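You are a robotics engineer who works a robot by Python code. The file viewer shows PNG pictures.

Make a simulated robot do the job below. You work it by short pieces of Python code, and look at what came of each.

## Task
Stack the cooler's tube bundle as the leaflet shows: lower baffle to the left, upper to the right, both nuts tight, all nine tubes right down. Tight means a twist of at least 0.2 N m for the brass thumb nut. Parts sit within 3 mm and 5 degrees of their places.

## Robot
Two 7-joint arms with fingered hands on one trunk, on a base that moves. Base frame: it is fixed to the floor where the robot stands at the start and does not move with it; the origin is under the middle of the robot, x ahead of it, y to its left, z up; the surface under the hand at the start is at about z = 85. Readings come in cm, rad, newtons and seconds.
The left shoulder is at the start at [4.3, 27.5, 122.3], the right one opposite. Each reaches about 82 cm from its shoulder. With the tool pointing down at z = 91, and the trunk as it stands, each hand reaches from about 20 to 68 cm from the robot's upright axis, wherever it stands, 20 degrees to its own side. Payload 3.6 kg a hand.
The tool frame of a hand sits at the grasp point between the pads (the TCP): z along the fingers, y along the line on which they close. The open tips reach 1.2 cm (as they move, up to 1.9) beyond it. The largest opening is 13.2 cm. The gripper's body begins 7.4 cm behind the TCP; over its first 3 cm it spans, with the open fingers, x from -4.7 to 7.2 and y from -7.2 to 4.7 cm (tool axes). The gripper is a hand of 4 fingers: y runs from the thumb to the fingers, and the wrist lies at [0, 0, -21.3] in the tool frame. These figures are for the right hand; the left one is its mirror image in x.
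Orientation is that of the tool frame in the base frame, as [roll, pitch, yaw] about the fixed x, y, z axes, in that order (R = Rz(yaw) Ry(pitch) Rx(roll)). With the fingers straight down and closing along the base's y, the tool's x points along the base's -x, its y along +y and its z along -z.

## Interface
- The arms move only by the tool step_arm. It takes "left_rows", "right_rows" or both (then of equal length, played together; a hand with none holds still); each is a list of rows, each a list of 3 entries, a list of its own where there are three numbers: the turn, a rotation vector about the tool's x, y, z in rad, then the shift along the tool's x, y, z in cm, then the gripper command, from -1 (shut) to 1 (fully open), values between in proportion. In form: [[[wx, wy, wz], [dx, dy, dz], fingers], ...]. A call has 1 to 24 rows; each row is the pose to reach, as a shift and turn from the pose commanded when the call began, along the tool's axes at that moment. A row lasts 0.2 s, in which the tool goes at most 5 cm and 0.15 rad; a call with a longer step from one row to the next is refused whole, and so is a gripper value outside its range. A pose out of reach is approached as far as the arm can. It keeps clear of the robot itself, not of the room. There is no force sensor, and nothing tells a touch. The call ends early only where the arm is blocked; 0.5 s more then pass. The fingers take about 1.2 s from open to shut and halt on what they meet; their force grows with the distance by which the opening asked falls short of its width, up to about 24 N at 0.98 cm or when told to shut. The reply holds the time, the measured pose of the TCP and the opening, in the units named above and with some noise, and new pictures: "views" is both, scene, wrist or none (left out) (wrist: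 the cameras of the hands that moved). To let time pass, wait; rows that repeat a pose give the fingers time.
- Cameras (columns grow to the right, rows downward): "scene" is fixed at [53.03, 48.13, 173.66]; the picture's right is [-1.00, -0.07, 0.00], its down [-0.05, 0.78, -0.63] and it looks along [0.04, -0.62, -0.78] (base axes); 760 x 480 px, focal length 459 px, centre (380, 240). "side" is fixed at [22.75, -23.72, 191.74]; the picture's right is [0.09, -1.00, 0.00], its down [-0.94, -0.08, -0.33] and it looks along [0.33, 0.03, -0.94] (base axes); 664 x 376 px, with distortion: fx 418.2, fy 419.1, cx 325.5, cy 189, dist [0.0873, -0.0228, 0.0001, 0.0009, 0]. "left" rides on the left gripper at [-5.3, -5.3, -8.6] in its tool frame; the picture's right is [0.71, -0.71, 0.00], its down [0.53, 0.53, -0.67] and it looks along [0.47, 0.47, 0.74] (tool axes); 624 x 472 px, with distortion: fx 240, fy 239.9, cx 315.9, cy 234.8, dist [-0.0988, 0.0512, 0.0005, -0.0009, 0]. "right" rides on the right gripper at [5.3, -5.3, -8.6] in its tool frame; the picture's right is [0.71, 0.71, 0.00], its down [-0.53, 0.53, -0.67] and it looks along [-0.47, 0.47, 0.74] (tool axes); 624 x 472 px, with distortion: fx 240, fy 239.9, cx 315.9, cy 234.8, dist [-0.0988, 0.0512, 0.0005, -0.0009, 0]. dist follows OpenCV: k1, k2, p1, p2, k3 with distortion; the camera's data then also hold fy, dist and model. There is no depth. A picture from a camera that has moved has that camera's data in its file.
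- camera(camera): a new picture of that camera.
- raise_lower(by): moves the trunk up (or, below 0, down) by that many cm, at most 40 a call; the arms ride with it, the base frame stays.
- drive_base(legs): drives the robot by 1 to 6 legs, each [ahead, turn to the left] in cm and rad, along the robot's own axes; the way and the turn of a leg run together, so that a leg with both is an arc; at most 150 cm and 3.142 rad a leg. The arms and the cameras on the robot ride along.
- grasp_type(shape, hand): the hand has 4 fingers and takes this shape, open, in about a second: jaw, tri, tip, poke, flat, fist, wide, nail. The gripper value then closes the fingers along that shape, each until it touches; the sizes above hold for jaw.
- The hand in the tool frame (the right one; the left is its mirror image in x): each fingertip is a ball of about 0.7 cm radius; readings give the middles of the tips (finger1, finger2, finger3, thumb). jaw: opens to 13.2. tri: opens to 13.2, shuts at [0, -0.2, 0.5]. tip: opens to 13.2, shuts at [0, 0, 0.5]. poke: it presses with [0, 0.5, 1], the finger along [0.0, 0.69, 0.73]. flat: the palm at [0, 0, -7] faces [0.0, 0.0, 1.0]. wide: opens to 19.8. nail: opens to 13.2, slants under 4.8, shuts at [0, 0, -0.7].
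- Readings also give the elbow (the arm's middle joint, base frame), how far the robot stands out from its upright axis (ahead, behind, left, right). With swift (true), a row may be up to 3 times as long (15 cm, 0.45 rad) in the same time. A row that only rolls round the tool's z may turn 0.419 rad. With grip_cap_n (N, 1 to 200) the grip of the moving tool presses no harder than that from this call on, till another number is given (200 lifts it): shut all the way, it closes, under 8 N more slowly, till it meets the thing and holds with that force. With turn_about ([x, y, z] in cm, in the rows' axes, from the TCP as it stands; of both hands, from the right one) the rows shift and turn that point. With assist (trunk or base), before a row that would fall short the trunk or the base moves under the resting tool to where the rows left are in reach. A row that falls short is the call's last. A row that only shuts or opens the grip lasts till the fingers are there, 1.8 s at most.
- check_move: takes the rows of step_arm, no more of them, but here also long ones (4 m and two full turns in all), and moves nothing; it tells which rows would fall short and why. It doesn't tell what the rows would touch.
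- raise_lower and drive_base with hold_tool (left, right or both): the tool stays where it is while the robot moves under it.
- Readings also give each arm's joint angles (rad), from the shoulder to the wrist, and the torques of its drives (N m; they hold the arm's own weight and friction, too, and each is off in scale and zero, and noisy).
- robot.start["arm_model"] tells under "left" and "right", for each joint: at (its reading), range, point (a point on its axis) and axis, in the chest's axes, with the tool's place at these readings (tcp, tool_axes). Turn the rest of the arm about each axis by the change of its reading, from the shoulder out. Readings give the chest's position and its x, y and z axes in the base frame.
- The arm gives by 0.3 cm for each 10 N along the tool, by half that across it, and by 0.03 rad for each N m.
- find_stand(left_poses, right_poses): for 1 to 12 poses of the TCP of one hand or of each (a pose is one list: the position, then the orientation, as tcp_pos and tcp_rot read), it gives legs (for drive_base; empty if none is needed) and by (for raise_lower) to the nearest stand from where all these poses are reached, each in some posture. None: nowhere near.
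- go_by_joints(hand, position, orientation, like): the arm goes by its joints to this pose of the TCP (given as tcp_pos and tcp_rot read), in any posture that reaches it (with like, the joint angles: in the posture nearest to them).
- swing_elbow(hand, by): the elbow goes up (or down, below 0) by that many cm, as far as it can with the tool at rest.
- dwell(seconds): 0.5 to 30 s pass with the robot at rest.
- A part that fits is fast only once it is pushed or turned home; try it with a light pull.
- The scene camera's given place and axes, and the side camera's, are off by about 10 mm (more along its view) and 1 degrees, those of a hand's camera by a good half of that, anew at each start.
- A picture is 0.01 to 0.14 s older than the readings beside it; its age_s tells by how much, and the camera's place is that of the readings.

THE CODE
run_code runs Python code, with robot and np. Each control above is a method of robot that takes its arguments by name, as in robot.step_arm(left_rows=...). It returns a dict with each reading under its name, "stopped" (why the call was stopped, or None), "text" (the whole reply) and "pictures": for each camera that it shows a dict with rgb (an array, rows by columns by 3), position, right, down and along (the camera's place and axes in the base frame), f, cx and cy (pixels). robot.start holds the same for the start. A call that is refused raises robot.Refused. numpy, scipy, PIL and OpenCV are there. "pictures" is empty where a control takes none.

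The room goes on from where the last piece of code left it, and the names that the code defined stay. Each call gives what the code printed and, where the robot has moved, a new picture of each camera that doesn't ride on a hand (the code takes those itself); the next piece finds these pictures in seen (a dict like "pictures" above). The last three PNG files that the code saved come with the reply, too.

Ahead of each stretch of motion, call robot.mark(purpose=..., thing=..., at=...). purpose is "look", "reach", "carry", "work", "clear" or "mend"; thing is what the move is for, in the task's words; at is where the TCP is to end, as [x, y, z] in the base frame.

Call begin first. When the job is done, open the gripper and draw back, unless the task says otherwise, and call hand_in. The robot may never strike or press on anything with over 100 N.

Request:
begin()

```text
The code runs in /workdir/runs/start0.
time: 0.0
left_tcp_pos: [41.87, -0.18, 117.63]
left_tcp_rot: [-3.14, 0.0, 3.141]
left_gripper_width: 13.21
left_shape: jaw
left_fingertips: [[-7.25, 0.03, 0.53], [0.05, 7.33, 0.49], [7.27, 0.08, 0.49], [0.03, -7.25, 0.51]]
left_joint angles: [1.864, 0.464, -1.138, 1.407, -1.285, 1.78, -0.183]
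left_joint torques: [14.44, 3.71, 7.65, -1.61, 0.04, -0.06, -0.03]
left_elbow: [34.03, 26.78, 132.54]
right_tcp_pos: [32.03, -45.19, 121.29]
right_tcp_rot: [-3.141, 0.0, 3.141]
right_gripper_width: 13.22
right_shape: jaw
right_fingertips: [[7.11, 0.01, 0.48], [0.07, 7.2, 0.61], [-7.21, -0.03, 0.53], [0.03, -7.28, 0.48]]
right_joint angles: [0.171, 2.388, -0.028, 1.852, -0.749, 1.494, 1.792]
right_joint torques: [4.58, 8.03, 3.54, -4.1, -0.01, 0.07, -0.02]
right_elbow: [3.16, -49.56, 143.12]
trunk travel left (down, up): [-47.5, 20.1]
robot x, y, heading: [-0.23, -0.3, 0.001]
stands out: [50.0, 25.0, 35.0, 56.8]
chest position: [0.5, 0.02, 119.82]
chest axes: [[0.9999, 0.0, -0.0155], [0.0, 1.0, 0.0], [0.0155, 0.0, 0.9999]]
at 0 s; pictures: scene, side
```

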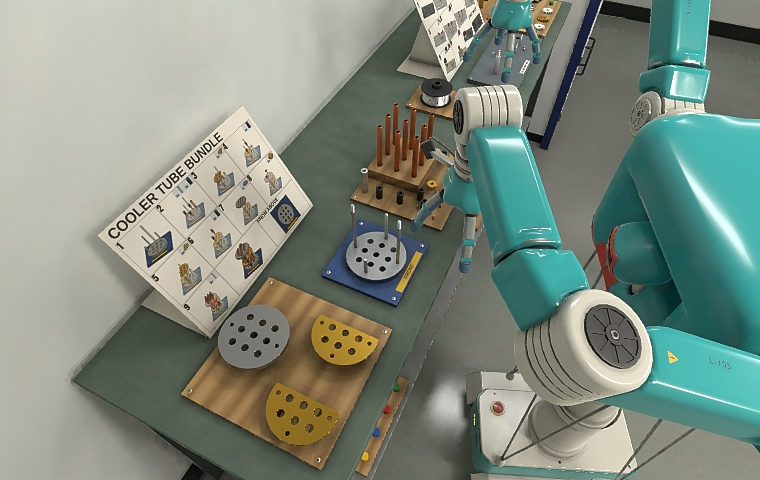

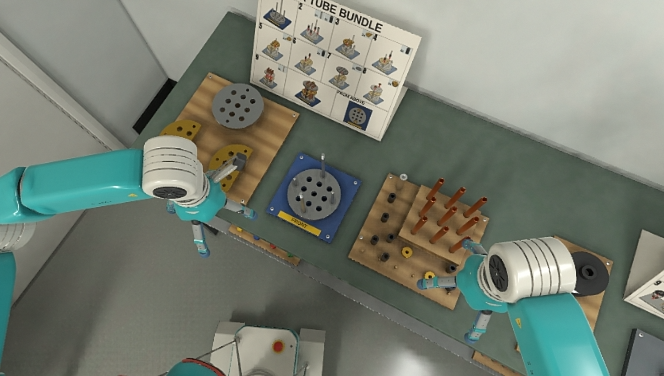

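```python
from PIL import Image
import cv2, json
print({k:(v if k not in('pictures','text') else None) for k,v in robot.start.items()})
P=robot.start['pictures']
for k,v in P.items(): print(k,{a:b for a,b in v.items() if a!='rgb'})
def crop(img,box,s,name):
    im=Image.fromarray(img).crop(box); im=im.resize((int(im.width*s),int(im.height*s)),Image.LANCZOS); im.save(name)
crop(P['scene']['rgb'],(90,95,330,345),4.5,'a.png')
L=robot.camera(camera='left'); R=robot.camera(camera='right')
print(L['text'])
Image.fromarray(L['pictures']['left']['rgb']).resize((1248,944),Image.LANCZOS).save('l.png')
Image.fromarray(R['pictures']['right']['rgb']).resize((1248,944),Image.LANCZOS).save('r.png')
```

```text
{'stopped': None, 'text': None, 'time': 0.0, 'left_tcp_pos': [41.87, -0.18, 117.63], 'left_tcp_rot': [-3.14, 0.0, 3.141], 'left_gripper_width': 13.21, 'left_shape': 'jaw', 'left_fingertips': [[-7.25, 0.03, 0.53], [0.05, 7.33, 0.49], [7.27, 0.08, 0.49], [0.03, -7.25, 0.51]], 'left_joint angles': [1.864, 0.464, -1.138, 1.407, -1.285, 1.78, -0.183], 'left_joint torques': [14.44, 3.71, 7.65, -1.61, 0.04, -0.06, -0.03], 'left_elbow': [34.03, 26.78, 132.54], 'right_tcp_pos': [32.03, -45.19, 121.29], 'right_tcp_rot': [-3.141, 0.0, 3.141], 'right_gripper_width': 13.22, 'right_shape': 'jaw', 'right_fingertips': [[7.11, 0.01, 0.48], [0.07, 7.2, 0.61], [-7.21, -0.03, 0.53], [0.03, -7.28, 0.48]], 'right_joint angles': [0.171, 2.388, -0.028, 1.852, -0.749, 1.494, 1.792], 'right_joint torques': [4.58, 8.03, 3.54, -4.1, -0.01, 0.07, -0.02], 'right_elbow': [3.16, -49.56, 143.12], 'trunk travel left (down, up)': [-47.5, 20.1], 'robot x, y, heading': [-0.23, -0.3, 0.001], 'stands out': [50.0, 25.0, 35.0, 56.8], 'chest position': [0.5, 0.02, 119.82], 'chest axes': [[0.9999, 0.0, -0.0155], [0.0, 1.0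, 0.0], [0.0155, 0.0, 0.9999]], 'pictures': None, 'arm_model': {'left': {'at': [1.86436, 0.46426, -1.13865, 1.40604, -1.28404, 1.77936, -0.18326], 'range': [[-1.15192, 2.96706], [-0.40143, 2.56563], [-2.56563, 2.56563], [0.03491, 2.51327], [-2.86234, 2.86234], [-2.00713, 2.00713], [-3.00197, 3.00197]], 'point': [[1.91, 21.46, 0.15], [3.83, 27.5, 2.63], [12.67, 28.17, 5.64], [33.35, 26.86, 13.13], [37.67, 18.68, 15.91], [41.11, -0.16, 20.02], [41.19, -0.16, 14.52]], 'axis': [[0.0002, -0.9554, -0.2955], [-0.29, -0.2828, 0.9143], [-0.9441, -0.0718, -0.3217], [0.329, -0.1437, -0.9333], [-0.1754, 0.9619, -0.2099], [0.9831, 0.1826, 0.0153], [-0.0156, 0.0001, 0.9999]], 'slides': [False, False, False, False, False, False, False], 'tcp': [41.44, -0.16, -1.26], 'tool_axes': [[-0.9999, -0.0003, -0.0156], [-0.0003, 1.0, -0.0001], [0.0156, -0.0001, -0.9999]]}, 'right': {'at': [0.17104, 2.38744, -0.02862, 1.85232, -0.74857, 1.4933, 1.7928], 'range': [[-1.15192, 2.96706], [-0.40143, 2.56563], [-2.56563, 2.56563], [0.03491, 2.51327], [-2.86234, 2.86234], [-2.00713, 2.00713], [-3.00197, 3.00197]], 'point': [[1.91, -21.45, 0.15], [2.25, -28.25, 0.18], [1.46, -34.67, 6.94], [2.5, -49.59, 23.12], [12.04, -49.47, 24.69], [31.11, -45.17, 23.47], [31.19, -45.17, 17.97]], 'axis': [[-0.0002, -0.9553, 0.2956], [-0.9853, -0.0503, -0.1633], [-0.0846, -0.6867, 0.722], [-0.1202, 0.7263, 0.6768], [0.9737, 0.2192, -0.0623], [-0.2198, 0.9755, -0.0035], [0.0156, -0.0001, -0.9999]], 'slides': [False, False, False, False, False, False, False], 'tcp': [31.44, -45.17, 2.18], 'tool_axes': [[-0.9999, 0.0003, -0.0156], [0.0003, 1.0, -0.0001], [0.0156, -0.0001, -0.9999]]}}}
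scene {'position': array([ 53.03,  48.13, 173.66]), 'right': array([-0.9978, -0.0661,  0.    ]), 'down': array([-0.0515,  0.778 , -0.6262]), 'along': array([ 0.0414, -0.6248, -0.7797]), 'f': 458.9, 'cx': 380.0, 'cy': 240.0, 'age_s': 0.107}
right {'position': array([ 26.45, -50.38, 129.99]), 'right': array([-7.057e-01,  7.085e-01, -3.000e-04]), 'down': array([0.5271, 0.5253, 0.668 ]), 'along': array([ 0.4734,  0.4712, -0.7442]), 'f': 240.0, 'cx': 315.9, 'cy': 234.8, 'fy': 239.9, 'dist': array([-0.0988,  0.0512,  0.0005, -0.0009,  0.    ]), 'model': 'radial', 'age_s': 0.03}
left {'position': array([ 47.12,  -5.54, 126.34]), 'right': array([-0.7068, -0.7074,  0.0013]), 'down': array([-0.5253,  0.5261,  0.6689]), 'along': array([-0.4739,  0.472 , -0.7433]), 'f': 240.0, 'cx': 315.9, 'cy': 234.8, 'fy': 239.9, 'dist': array([-0.0988,  0.0512,  0.0005, -0.0009,  0.    ]), 'model': 'radial', 'age_s': 0.041}
side {'position': array([ 22.75, -23.72, 191.74]), 'right': array([ 0.0894, -0.996 ,  0.    ]), 'down': array([-0.9395, -0.0844, -0.332 ]), 'along': array([ 0.3307,  0.0297, -0.9433]), 'f': 418.2, 'cx': 325.5, 'cy': 189.0, 'fy': 419.1, 'dist': array([ 0.0873, -0.0228,  0.0001,  0.0009,  0.    ]), 'model': 'radial', 'age_s': 0.044}
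taken
at 0 s; pictures: a.png, l.png, r.png
```

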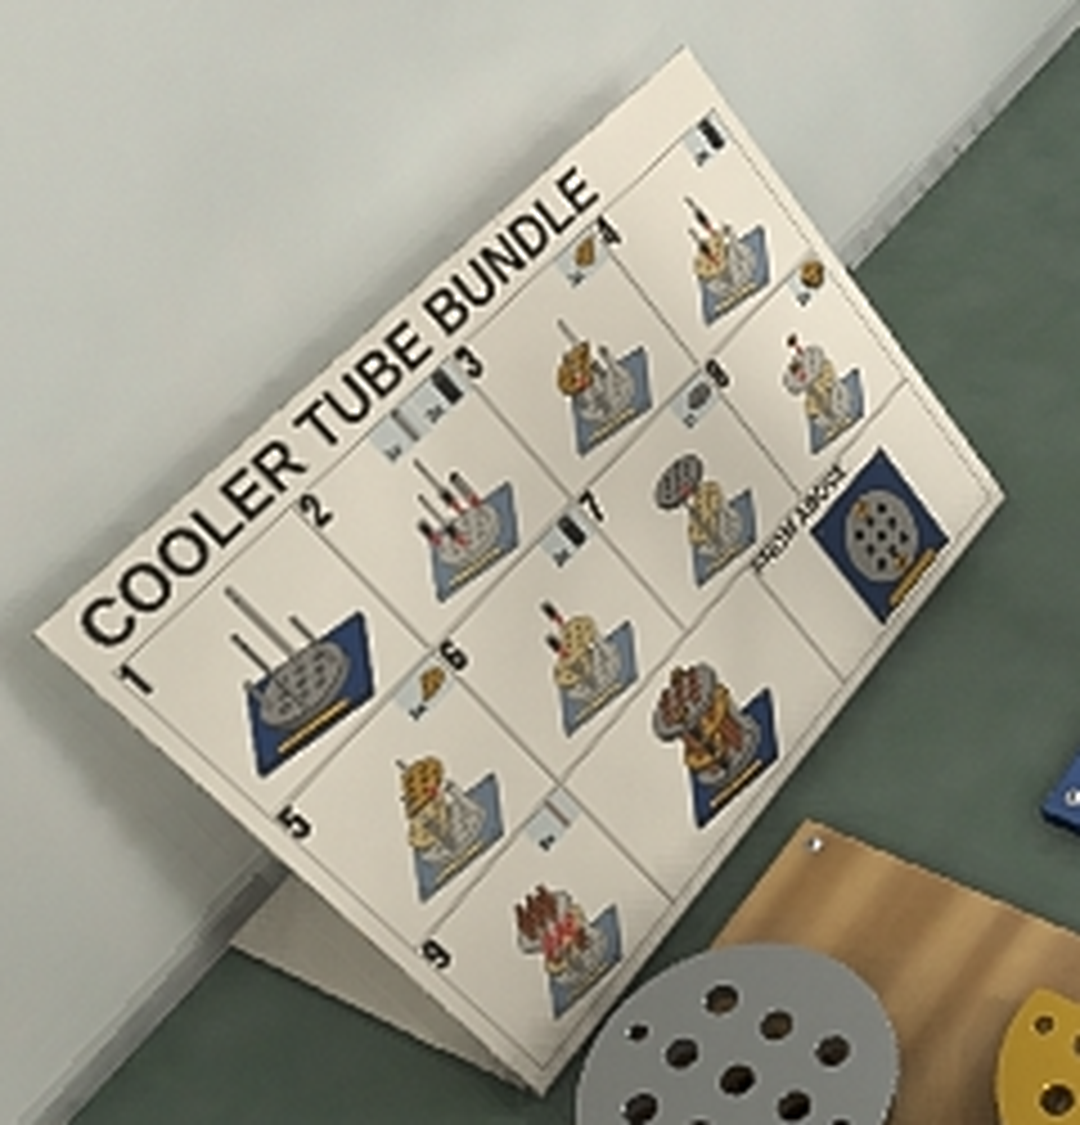

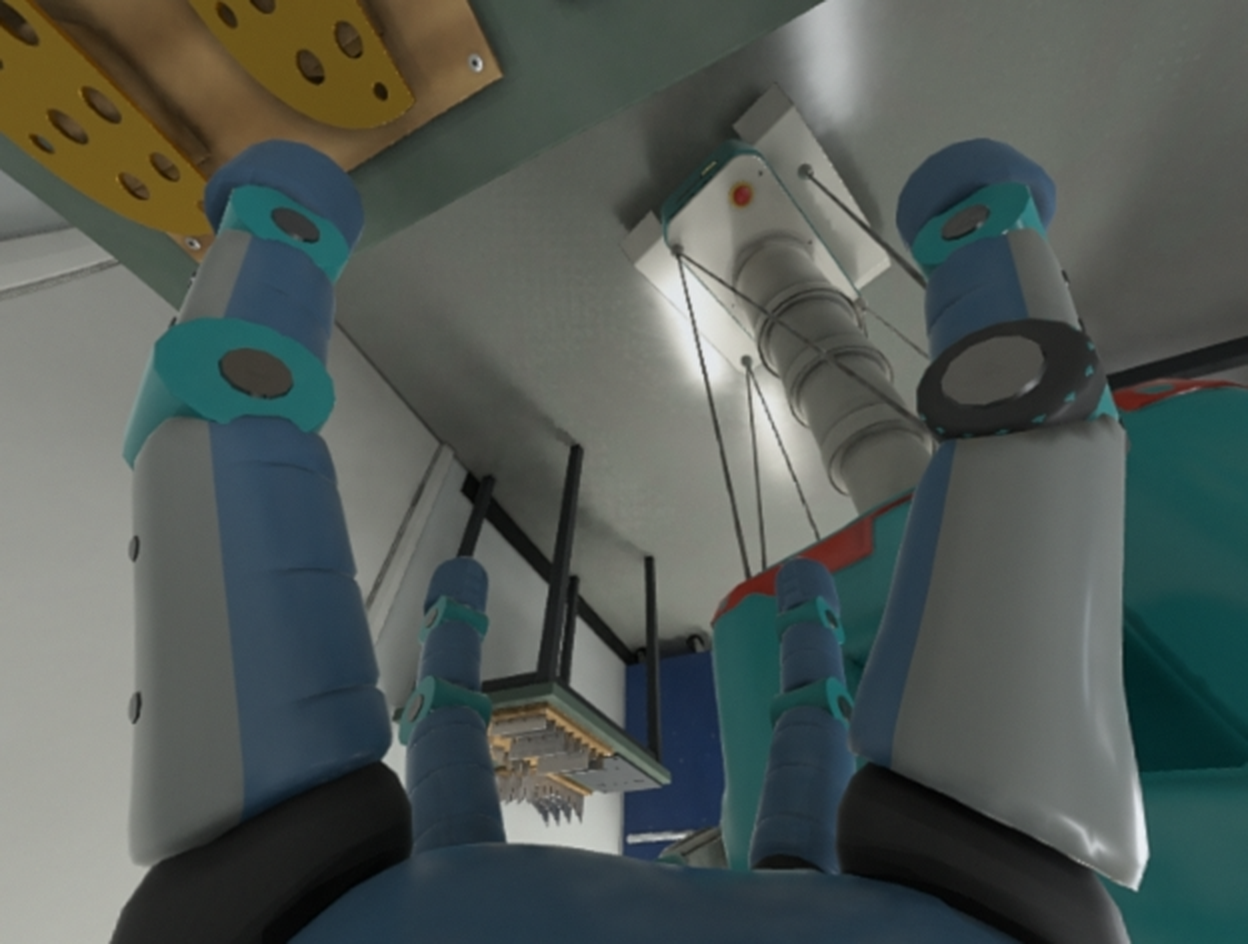

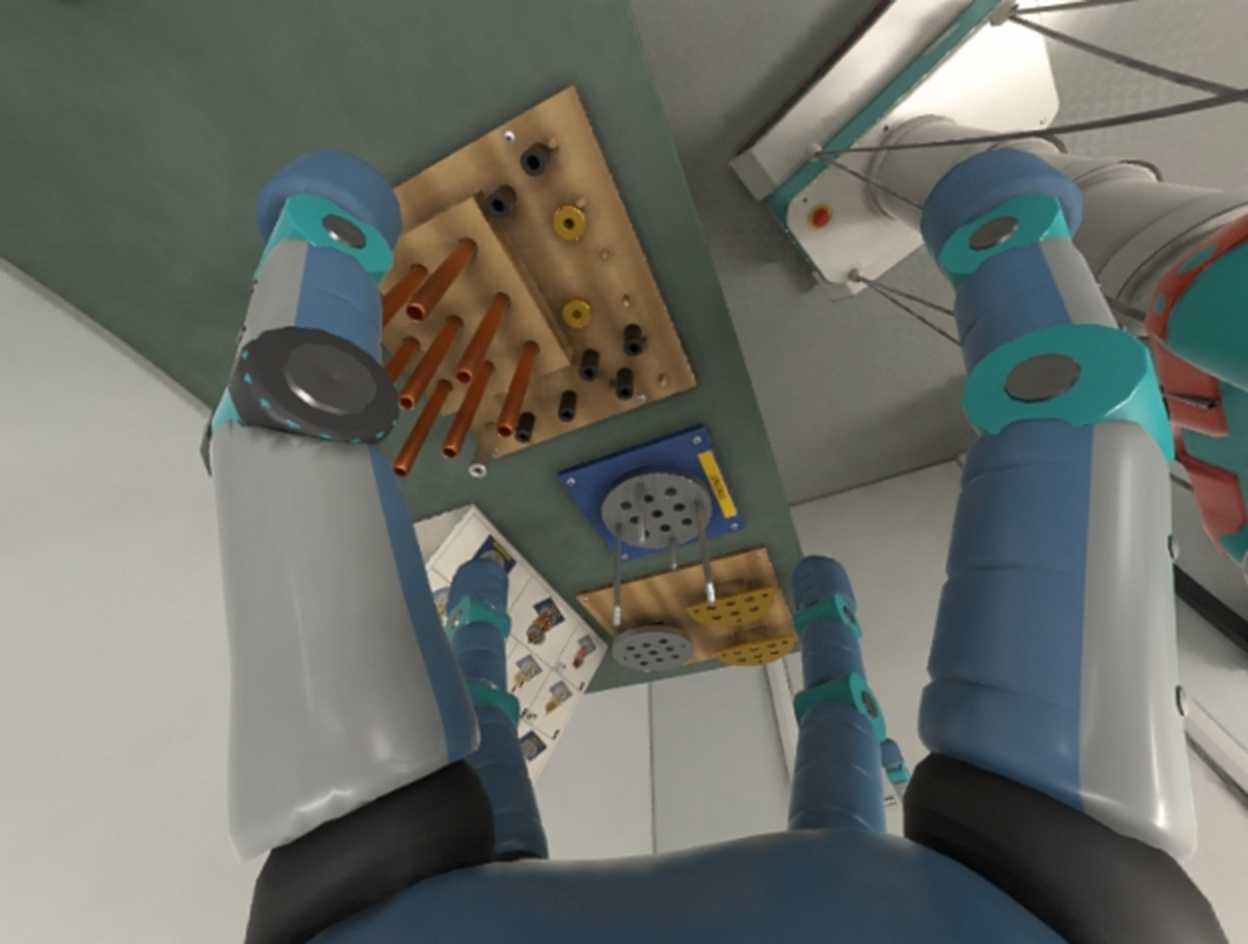

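```python
def avg(cam,n=6):
    ims=[robot.camera(camera=cam)['pictures'][cam] for i in range(n)]
    p=dict(ims[-1]); p['rgb']=np.clip(np.mean([i['rgb'].astype(float) for i in ims],0)+.5,0,255).astype(np.uint8); return p
S0=avg('scene',8); D0=avg('side',8); R0=avg('right',6)
crop(D0['rgb'],(240,0,430,150),7,'a.png')
crop(D0['rgb'],(255,140,505,320),5.5,'b.png')
crop(S0['rgb'],(310,90,490,315),6,'c.png')
```

```text
at 0 s; pictures: a.png, b.png, c.png
```

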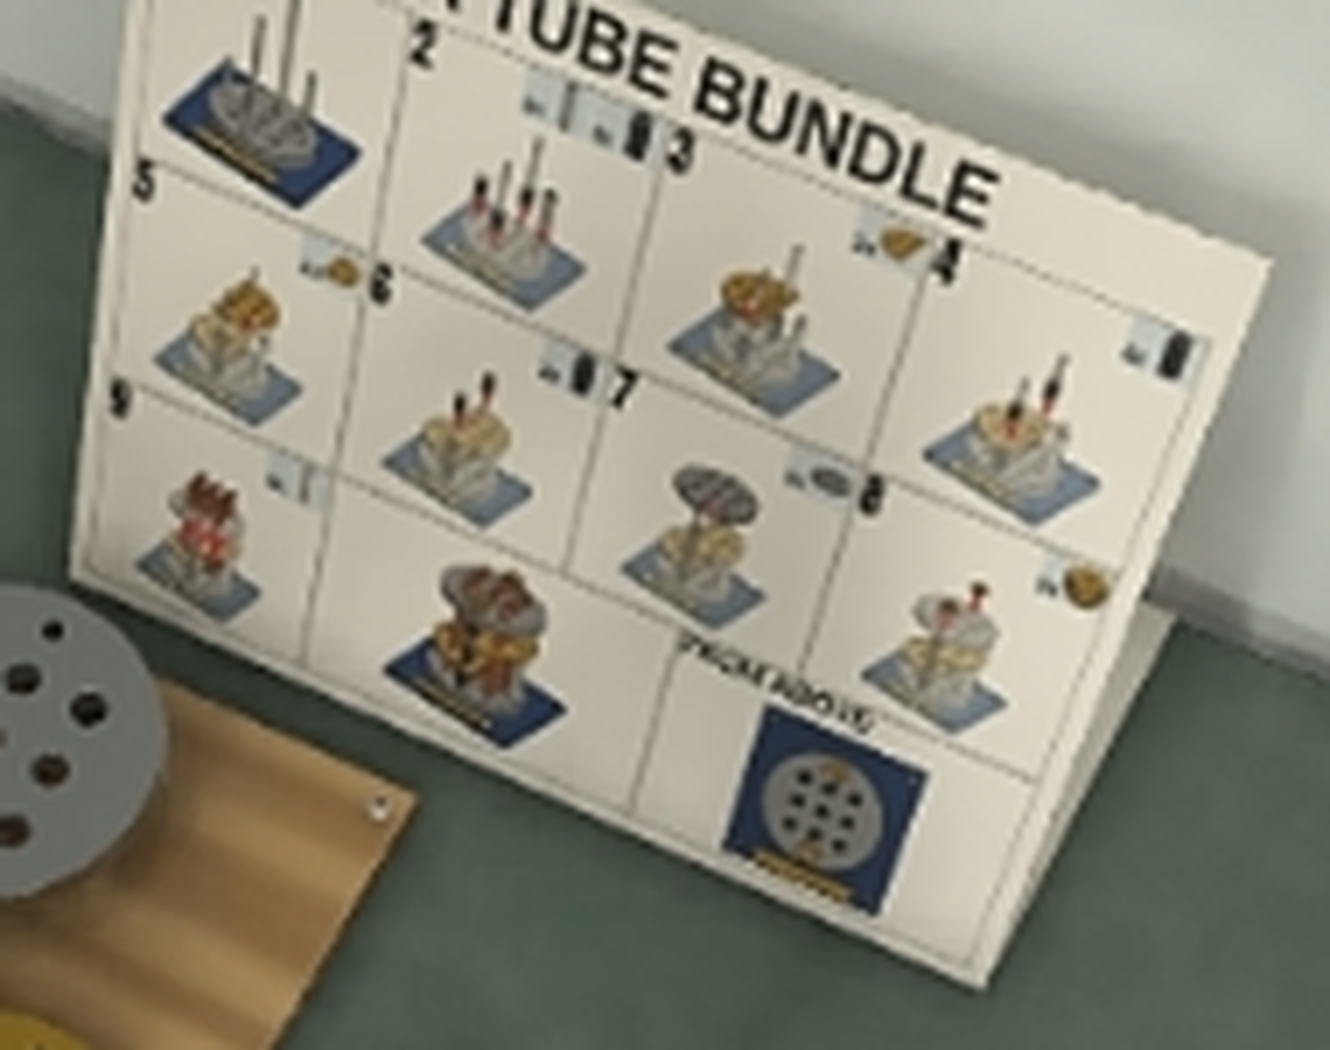

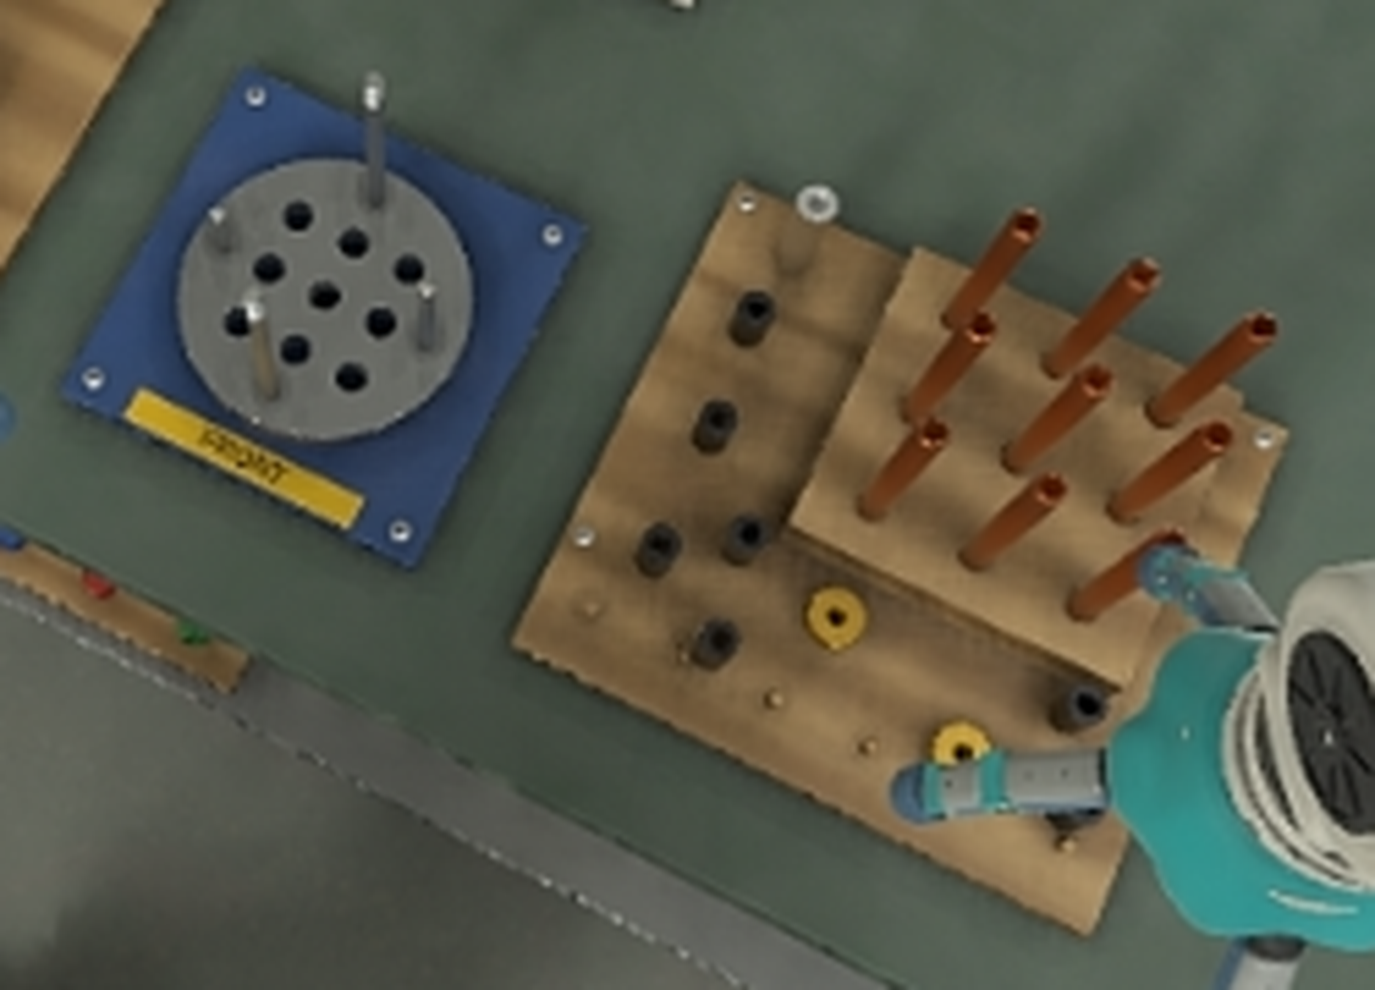

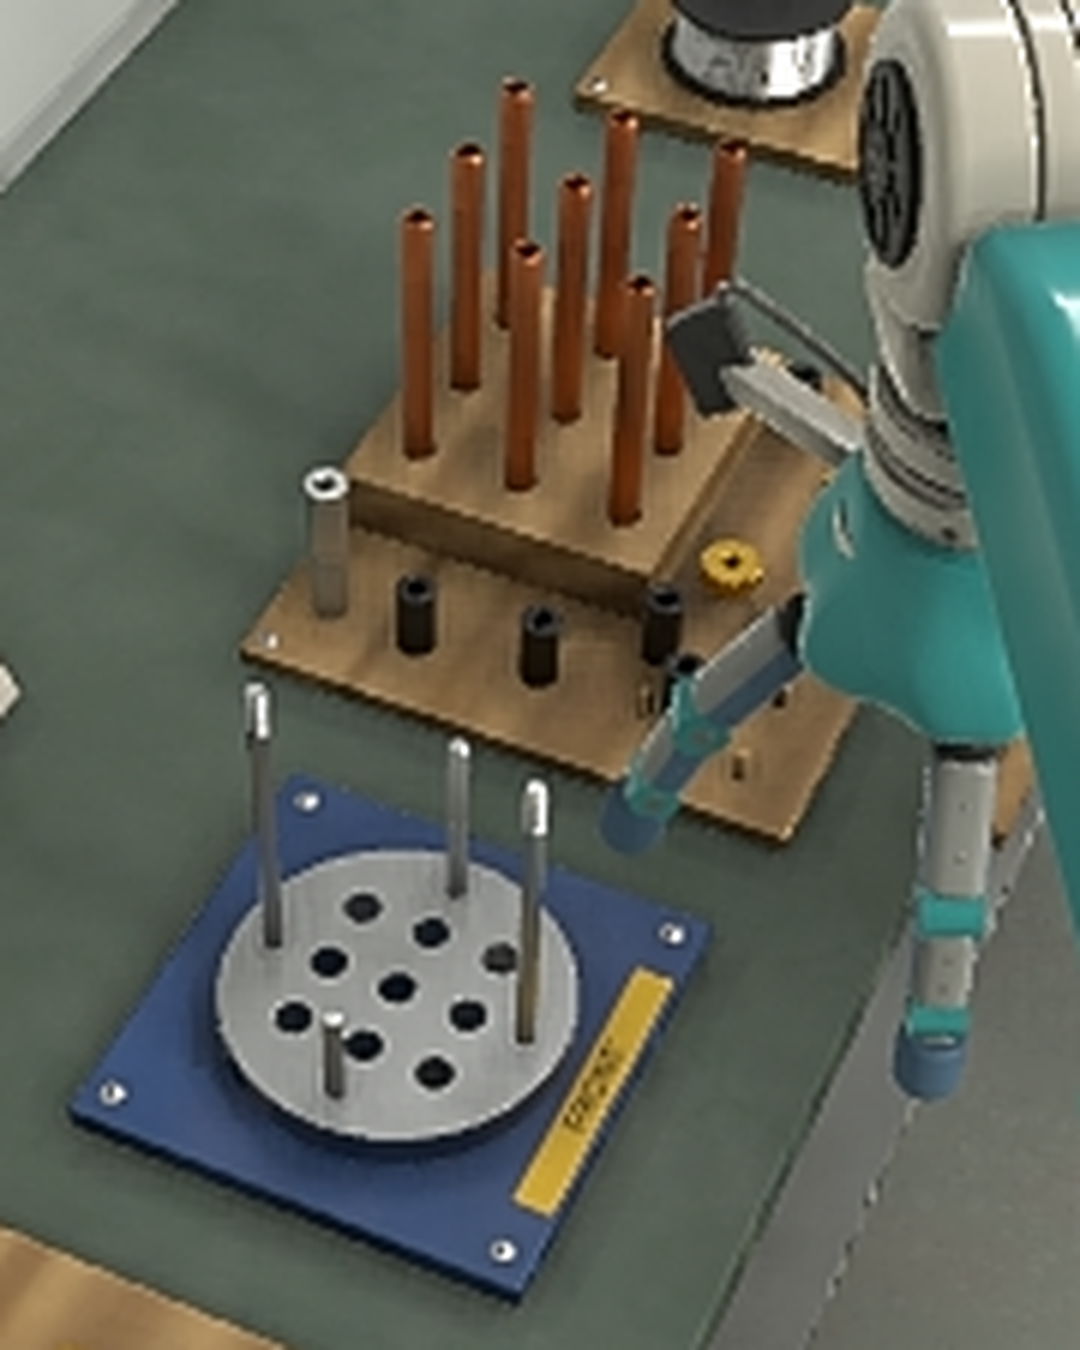

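```python
src=np.float32([[90+34/4.5,95+634/4.5],[90+686/4.5,95+46/4.5],[90+1005/4.5,95+497/4.5],[90+543/4.5,95+1097/4.5]])-0.5
W,H=1500,1200
M=cv2.getPerspectiveTransform(src,np.float32([[0,0],[W,0],[W,H],[0,H]]))
Image.fromarray(cv2.warpPerspective(S0['rgb'],M,(W,H),flags=cv2.INTER_LANCZOS4)).save('a.png')
crop(S0['rgb'],(175,270,400,475),6,'b.png')
crop(R0['rgb'],(180,30,410,350),4.2,'c.png')
```

```text
at 0 s; pictures: a.png, b.png, c.png
```

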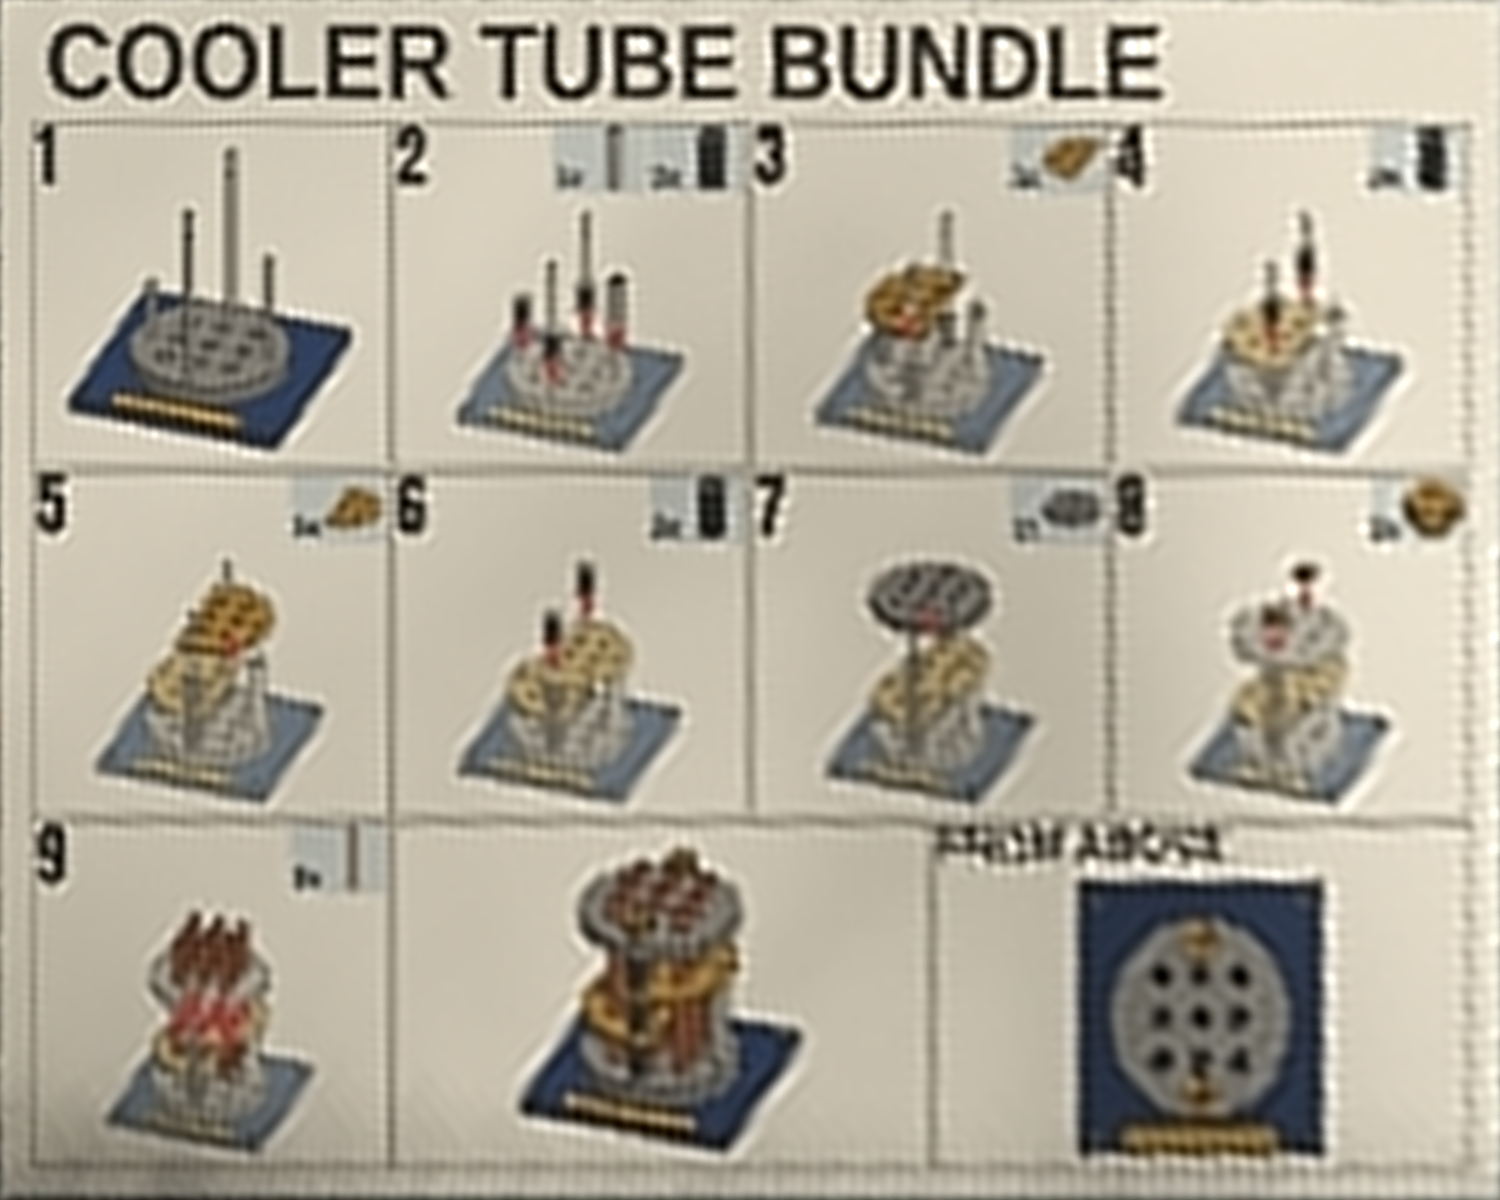

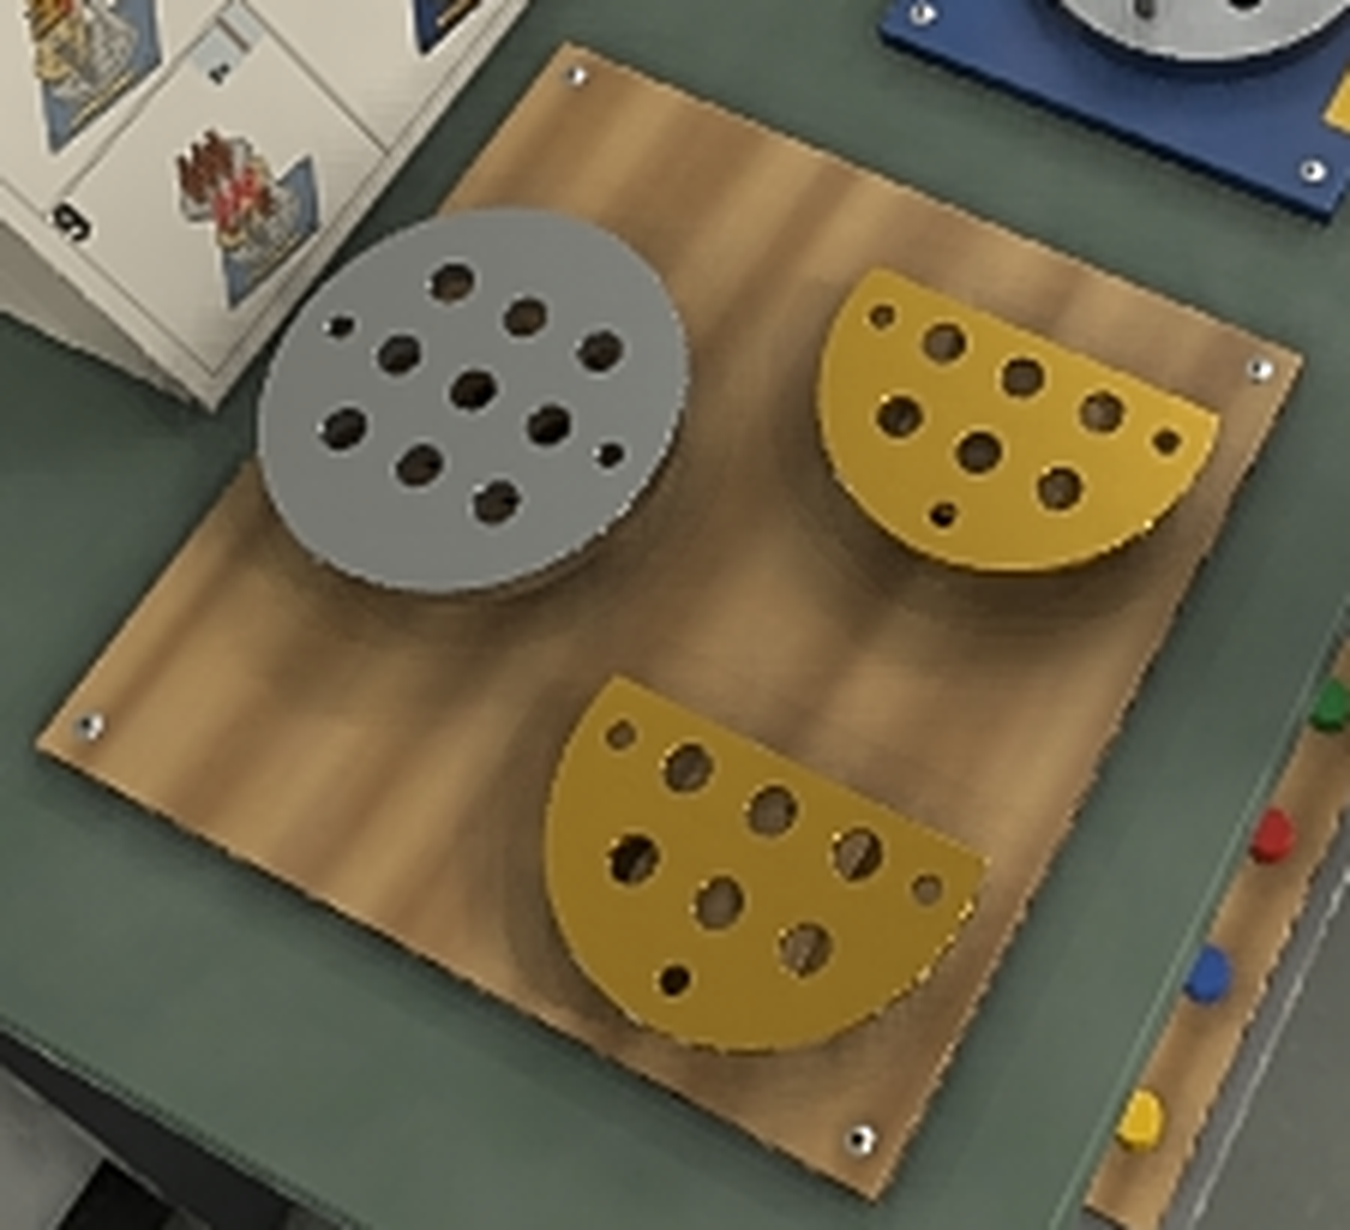

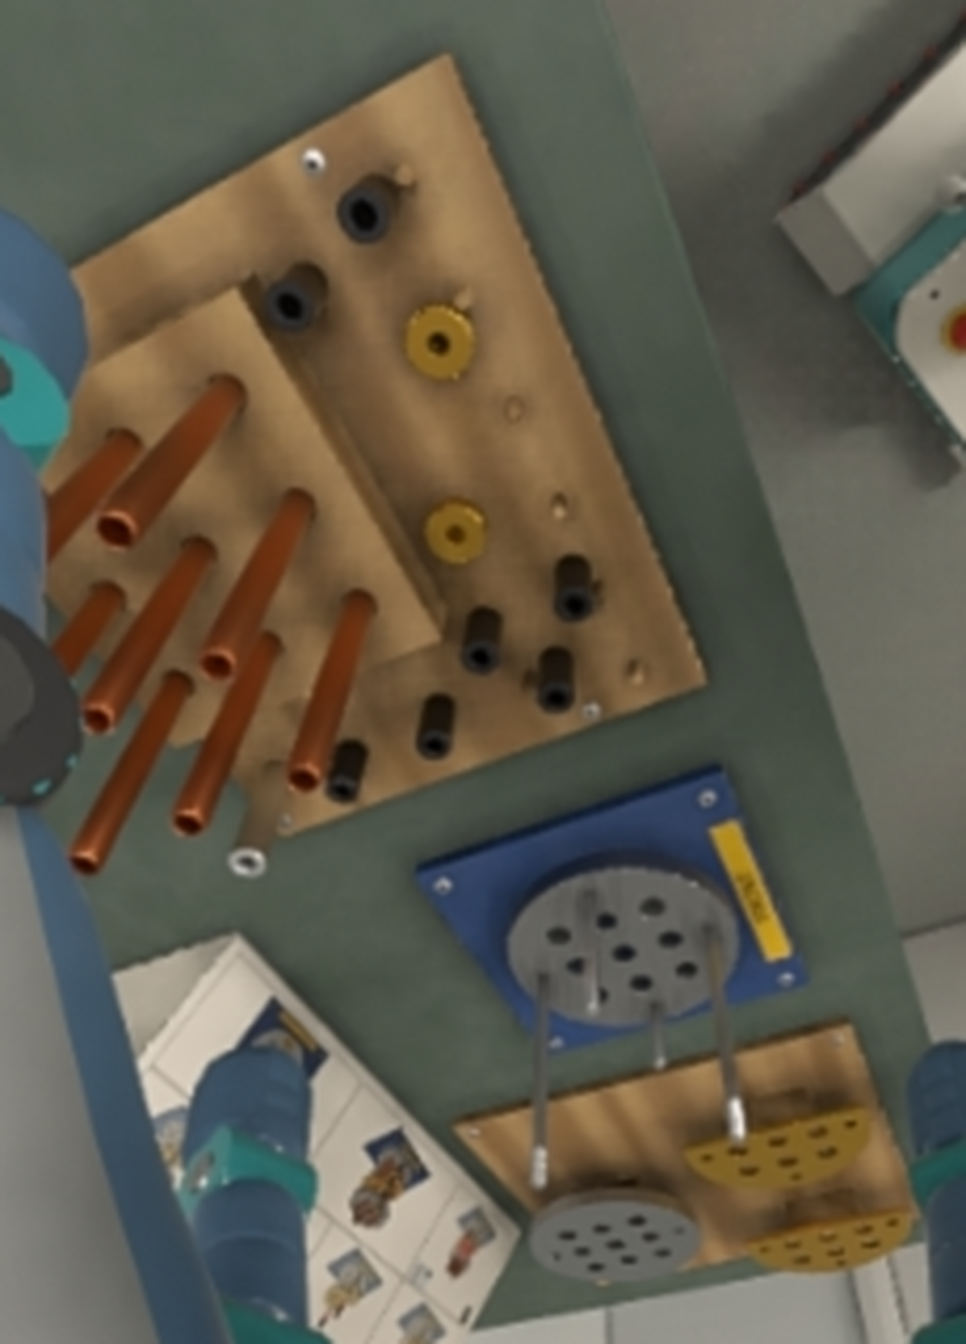

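```python
from scipy.spatial.transform import Rotation as Ro
from scipy.optimize import least_squares
np.set_printoptions(precision=2,suppress=True,linewidth=160)
def camRt(p):
    Rm=np.array([p['right'],p['down'],p['along']],float); U,_,Vt=np.linalg.svd(Rm); return U@Vt,np.array(p['position'],float)
def intr(p): return p['f'],p.get('fy',p['f']),p['cx'],p['cy'],np.array(p.get('dist',np.zeros(5)),float)
def proj(p,X,Rt=None):
    Rm,c=Rt if Rt is not None else camRt(p); fx,fy,cx,cy,d=intr(p)
    q=(np.atleast_2d(X)-c)@Rm.T; x=q[:,0]/q[:,2]; y=q[:,1]/q[:,2]; r2=x*x+y*y
    k=1+d[0]*r2+d[1]*r2**2+d[4]*r2**3
    xd=x*k+2*d[2]*x*y+d[3]*(r2+2*x*x); yd=y*k+d[2]*(r2+2*y*y)+2*d[3]*x*y
    return np.c_[fx*xd+cx,fy*yd+cy]
def ray(p,uv,Rt=None):
    Rm,c=Rt if Rt is not None else camRt(p); fx,fy,cx,cy,d=intr(p)
    n=cv2.undistortPointsIter(np.array(uv,float).reshape(-1,1,2),np.array([[fx,0,cx],[0,fy,cy],[0,0,1]]),d,None,None,(3,100,1e-9)).reshape(-1,2)
    v=np.c_[n,np.ones(len(n))]@Rm; return c,v/np.linalg.norm(v,axis=1)[:,None]
def onz(p,uv,z,Rt=None):
    c,v=ray(p,uv,Rt); return c+v*((z-c[2])/v[:,2])[:,None]
def cc(o,s): return lambda x,y:(o[0]+x/s-.5,o[1]+y/s-.5)
d=cc((255,140),5.5); s=cc((310,90),6); s2=cc((175,270),6); r=cc((180,30),4.2)
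# jig holes h[row front0..back2][col left0..right2]
obs={'side':{},'scene':{},'right':{}}
obs['side'].update(h20=d(298,215),h21=d(354,242),h22=d(409,269),h10=d(269,268),h11=d(325,295),h12=d(381,322),h01=d(295,349),h02=d(351,377),
  sBL=d(255,96),sBR=d(552,235),sFL=d(93,378),sFR=d(400,530),rodB=d(373,80),rodF=d(252,301),pinL=d(217,213),pinR=d(427,288),
  long=d(817,203),sp1=d(757,308),sp2=d(719,416),sp3=d(751,532),sp4=d(661,548),sp5=d(719,638),sp6=d(1087,704),nut1=d(836,617),nut2=d(962,750),
  t20=d(1026,222),t21=d(1145,271),t22=d(1263,326),t10=d(980,325),t11=d(1097,379),t12=d(1216,435),t00=d(934,433),t01=d(1051,488),wBL=d(746,204),wFL=d(583,536),wBR=d(1264,440))
obs['scene'].update(h20=s(293,1017),h21=s(329,962),h22=s(363,907),h10=s(364,1045),h11=s(397,987),h12=s(431,932),h00=s(434,1073),h01=s(468,1015),h02=s(500,958),
  sBL=s(112,1092),sBR=s(307,800),sFL=s(502,1250),sFR=s(672,933),rodB=s(256,688),rodF=s(536,785),pinL=s(333,1016),pinR=s(458,743),
  long=s(325,484),sp1=s(416,586),sp2=s(541,618),sp3=s(665,597),sp4=s(688,665),nut1=s(731,562),
  t20=s(418,216),t21=s(469,151),t22=s(516,87),t10=s(527,249),t11=s(575,182),t12=s(623,117),t00=s(641,284),t01=s(687,212),t02=s(732,146),wBL=s(269,640))
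obs['right'].update(h22=r(558,935),h12=r(606,921),h02=r(652,906),h21=r(576,966),h11=r(623,953),h01=r(670,939),h10=r(640,983),h00=r(686,969),
  sBR=r(443,885),sFR=r(708,797),sFL=r(786,978),sBL=r(556,1042),rodB=r(539,1184),rodF=r(738,1139),pinL=r(660,1063),pinR=r(594,1007),
  long=r(246,862),sp1=r(344,787),sp2=r(434,742),sp3=r(480,655),sp4=r(556,696),sp5=r(575,604),sp6=r(289,305),sp7=r(364,215),nut1=r(455,534),nut2=r(439,343),
  t02=r(116,529),t01=r(218,663),t00=r(305,775),t11=r(98,717),t10=r(189,821),t20=r(86,859),wBL=r(286,823),wFL=r(591,711),wFR=r(314,160))
cams={'side':D0,'scene':S0,'right':R0}
def tri(cs):
    A=np.zeros((3,3));b=np.zeros(3)
    for c,v in cs:
        v=v.ravel(); Mx=np.eye(3)-np.outer(v,v); A+=Mx; b+=Mx@c
    return np.linalg.solve(A,b)
names=[n for n in sorted(set().union(*[o.keys() for o in obs.values()])) if sum(n in o for o in obs.values())>=2]
X0=np.array([tri([ray(cams[k],o[n]) for k,o in obs.items() if n in o]) for n in names])
sig={'side':(1.0,.0175),'scene':(1.0,.0175),'right':(.5,.009)}
def adj(k,x): 
    Rm,c=camRt(cams[k]); return Rm@Ro.from_rotvec(x[3:]).as_matrix().T,c+x[:3]
def res(x):
    out=[]; X=x[18:].reshape(-1,3)
    for i,k in enumerate(cams):
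        xx=x[6*i:6*i+6]; Rt=adj(k,xx); idx=[j for j,n in enumerate(names) if n in obs[k]]
        out+=list(((proj(cams[k],X[idx],Rt)-np.array([obs[k][names[j]] for j in idx]))/.3).ravel())
        out+=list(xx[:3]/sig[k][0]*1.7)+list(xx[3:]/sig[k][1]*1.7)
    for grp in ([n for n in names if n[0]=='h'],[n for n in names if n[0]=='t'],['sBL','sBR','sFL','sFR'],[n for n in names if n[:2]=='sp']):
        z=X[[names.index(n) for n in grp],2]; out+=list((z-z.mean())/.1)
    return np.array(out)
so=least_squares(res,np.r_[np.zeros(18),X0.ravel()],loss='soft_l1')
print(so.cost,so.x[:18].reshape(3,6)*[1,1,1,57,57,57])
PT=dict(zip(names,so.x[18:].reshape(-1,3)))
RT={k:adj(k,so.x[6*i:6*i+6]) for i,k in enumerate(cams)}
for n in names: print(n,PT[n],[np.round(np.linalg.norm(proj(cams[k],PT[n],RT[k])-obs[k][n]),1) for k in cams if n in obs[k]])
```

```text
26.80046863019374 [[-0.39  0.8   0.38  0.22  0.39 -0.21]
 [-1.76 -0.15 -0.17  0.04 -0.28 -0.21]
 [ 0.33 -0.09 -0.04  0.17  0.1  -0.2 ]]
h00 [ 55.04 -12.39  87.81] [np.float64(0.1), np.float64(0.1)]
h01 [ 53.91 -15.18  87.84] [np.float64(0.1), np.float64(0.1), np.float64(0.1)]
h02 [ 52.79 -18.    87.84] [np.float64(0.1), np.float64(0.0), np.float64(0.1)]
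h10 [ 57.84 -13.53  87.85] [np.float64(0.1), np.float64(0.3), np.float64(0.2)]
h11 [ 56.73 -16.34  87.86] [np.float64(0.1), np.float64(0.0), np.float64(0.1)]
h12 [ 55.56 -19.11  87.87] [np.float64(0.2), np.float64(0.0), np.float64(0.2)]
h20 [ 60.64 -14.67  87.85] [np.float64(0.1), np.float64(0.1)]
h21 [ 59.53 -17.49  87.83] [np.float64(0.0), np.float64(0.3), np.float64(0.4)]
h22 [ 58.37 -20.25  87.85] [np.float64(0.0), np.float64(0.1), np.float64(0.1)]
long [ 61.26 -38.72  93.4 ] [np.float64(0.3), np.float64(0.1), np.float64(0.3)]
nut1 [ 43.54 -40.97  87.58] [np.float64(0.4), np.float64(0.0), np.float64(0.2)]
nut2 [ 38.01 -46.62  87.38] [np.float64(0.2), np.float64(0.1)]
pinL [ 58.66 -11.32  92.57] [np.float64(0.2), np.float64(0.1), np.float64(0.2)]
pinR [ 54.58 -21.37  96.45] [np.float64(0.1), np.float64(0.5), np.float64(0.4)]
rodB [ 61.67 -18.35 102.38] [np.float64(0.2), np.float64(0.1), np.float64(0.1)]
rodF [ 51.6  -14.3  102.45] [np.float64(0.9), np.float64(0.1), np.float64(0.2)]
sBL [ 67.39 -11.79  86.31] [np.float64(0.2), np.float64(0.2), np.float64(0.1)]
sBR [ 61.25 -27.03  86.33] [np.float64(0.1), np.float64(0.0), np.float64(0.1)]
sFL [52.11 -5.61 86.3 ] [np.float64(0.1), np.float64(0.1), np.float64(0.2)]
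sFR [ 45.96 -20.86  86.3 ] [np.float64(0.2), np.float64(0.0), np.float64(0.2)]
sp1 [ 57.23 -36.69  89.42] [np.float64(0.2), np.float64(0.4), np.float64(0.5)]
sp2 [ 51.82 -35.14  89.41] [np.float64(0.3), np.float64(0.2), np.float64(0.3)]
sp3 [ 46.55 -36.76  89.41] [np.float64(0.2), np.float64(0.1), np.float64(0.2)]
sp4 [ 45.58 -32.76  89.45] [np.float64(0.3), np.float64(0.1), np.float64(0.3)]
sp5 [ 41.64 -35.48  89.42] [np.float64(0.2), np.float64(0.1)]
sp6 [ 40.27 -51.63  89.4 ] [np.float64(0.2), np.float64(0.1)]
t00 [ 48.36 -42.2  101.83] [np.float64(0.2), np.float64(0.2), np.float64(0.1)]
t01 [ 46.51 -46.85 101.9 ] [np.float64(0.1), np.float64(0.1), np.float64(0.1)]
t02 [ 44.67 -51.51 101.91] [np.float64(0.2), np.float64(0.1)]
t10 [ 53.07 -44.07 101.86] [np.float64(0.0), np.float64(0.1), np.float64(0.0)]
t11 [ 51.21 -48.71 101.86] [np.float64(0.1), np.float64(0.1), np.float64(0.1)]
t12 [ 49.27 -53.35 101.86] [np.float64(0.1), np.float64(0.1)]
t20 [ 57.68 -45.95 101.82] [np.float64(0.3), np.float64(0.3), np.float64(0.4)]
t21 [ 55.91 -50.69 101.85] [np.float64(0.3), np.float64(0.4)]
t22 [ 54.01 -55.34 101.85] [np.float64(0.0), np.float64(0.1)]
wBL [ 63.78 -36.39  86.21] [np.float64(0.4), np.float64(0.2), np.float64(0.5)]
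wFL [ 46.51 -29.42  86.22] [np.float64(0.1), np.float64(0.1)]
at 0 s; pictures: none, as the robot has not moved
```

```python
crop(D0['rgb'],(140,65,305,265),7,'a.png')
crop(D0['rgb'],(405,225,590,350),7,'b.png')
crop(S0['rgb'],(405,75,535,285),6,'c.png')
th=np.arctan2(*(PT['sBL']+PT['sBR']-PT['sFL']-PT['sFR'])[[1,0]]); print(np.degrees(th))
O=PT['h11'].copy(); O[2]=0
def Rz(a): return Ro.from_rotvec([0,0,a]).as_matrix()
def toJ(X): return (np.array(X)-O)@Rz(th)
def frJ(X): return np.array(X)@Rz(th).T+O
for n in names: print(n,toJ(PT[n]))
print('sp7',toJ(onz(R0,obs['right']['sp7'],89.42,RT['right'])))
print('edge',toJ(onz(D0,[d(250,657),d(0,520),d(880,980)],85,RT['side'])))
print('robot',toJ([0,0,0]))
```

```text
-21.989598237479726
h00 [-3.04  3.04 87.81]
h01 [-3.05  0.02 87.84]
h02 [-3.03 -3.01 87.84]
h10 [-0.02  3.02 87.85]
h11 [ 0.    0.   87.86]
h12 [-0.04 -3.   87.87]
h20 [ 3.01  3.02 87.85]
h21 [ 3.02 -0.01 87.83]
h22 [ 2.99 -3.01 87.85]
long [ 12.58 -19.05  93.4 ]
nut1 [ -3.01 -27.78  87.58]
nut2 [ -6.02 -35.08  87.38]
pinL [-0.09  5.38 92.57]
pinR [-0.11 -5.46 96.45]
rodB [  5.33  -0.01 102.38]
rodF [ -5.52  -0.02 102.45]
sBL [ 8.18  8.22 86.31]
sBR [ 8.19 -8.21 86.33]
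sFL [-8.29  8.22 86.3 ]
sFR [-8.29 -8.22 86.3 ]
sp1 [  8.08 -18.68  89.42]
sp2 [  2.49 -19.27  89.41]
sp3 [ -1.79 -22.74  89.41]
sp4 [ -4.19 -19.39  89.45]
sp5 [ -6.82 -23.4   89.42]
sp6 [ -2.04 -38.88  89.4 ]
t00 [  1.92 -27.11 101.83]
t01 [  1.95 -32.11 101.9 ]
t02 [  1.99 -37.12 101.91]
t10 [  7.   -27.08 101.86]
t11 [  7.   -32.07 101.86]
t12 [  6.94 -37.1  101.86]
t20 [ 11.97 -27.1  101.82]
t21 [ 12.1  -32.16 101.85]
t22 [ 12.08 -37.18 101.85]
wBL [ 14.05 -15.95  86.21]
wFL [ -4.58 -15.95  86.22]
sp7 [[ -6.06 -40.3   89.42]]
edge [[-16.47  -4.55  85.  ]
 [-16.1    9.08  85.  ]
 [-16.31 -35.95  85.  ]]
robot [-58.72  -6.09   0.  ]
at 0 s; pictures: a.png, b.png, c.png
```

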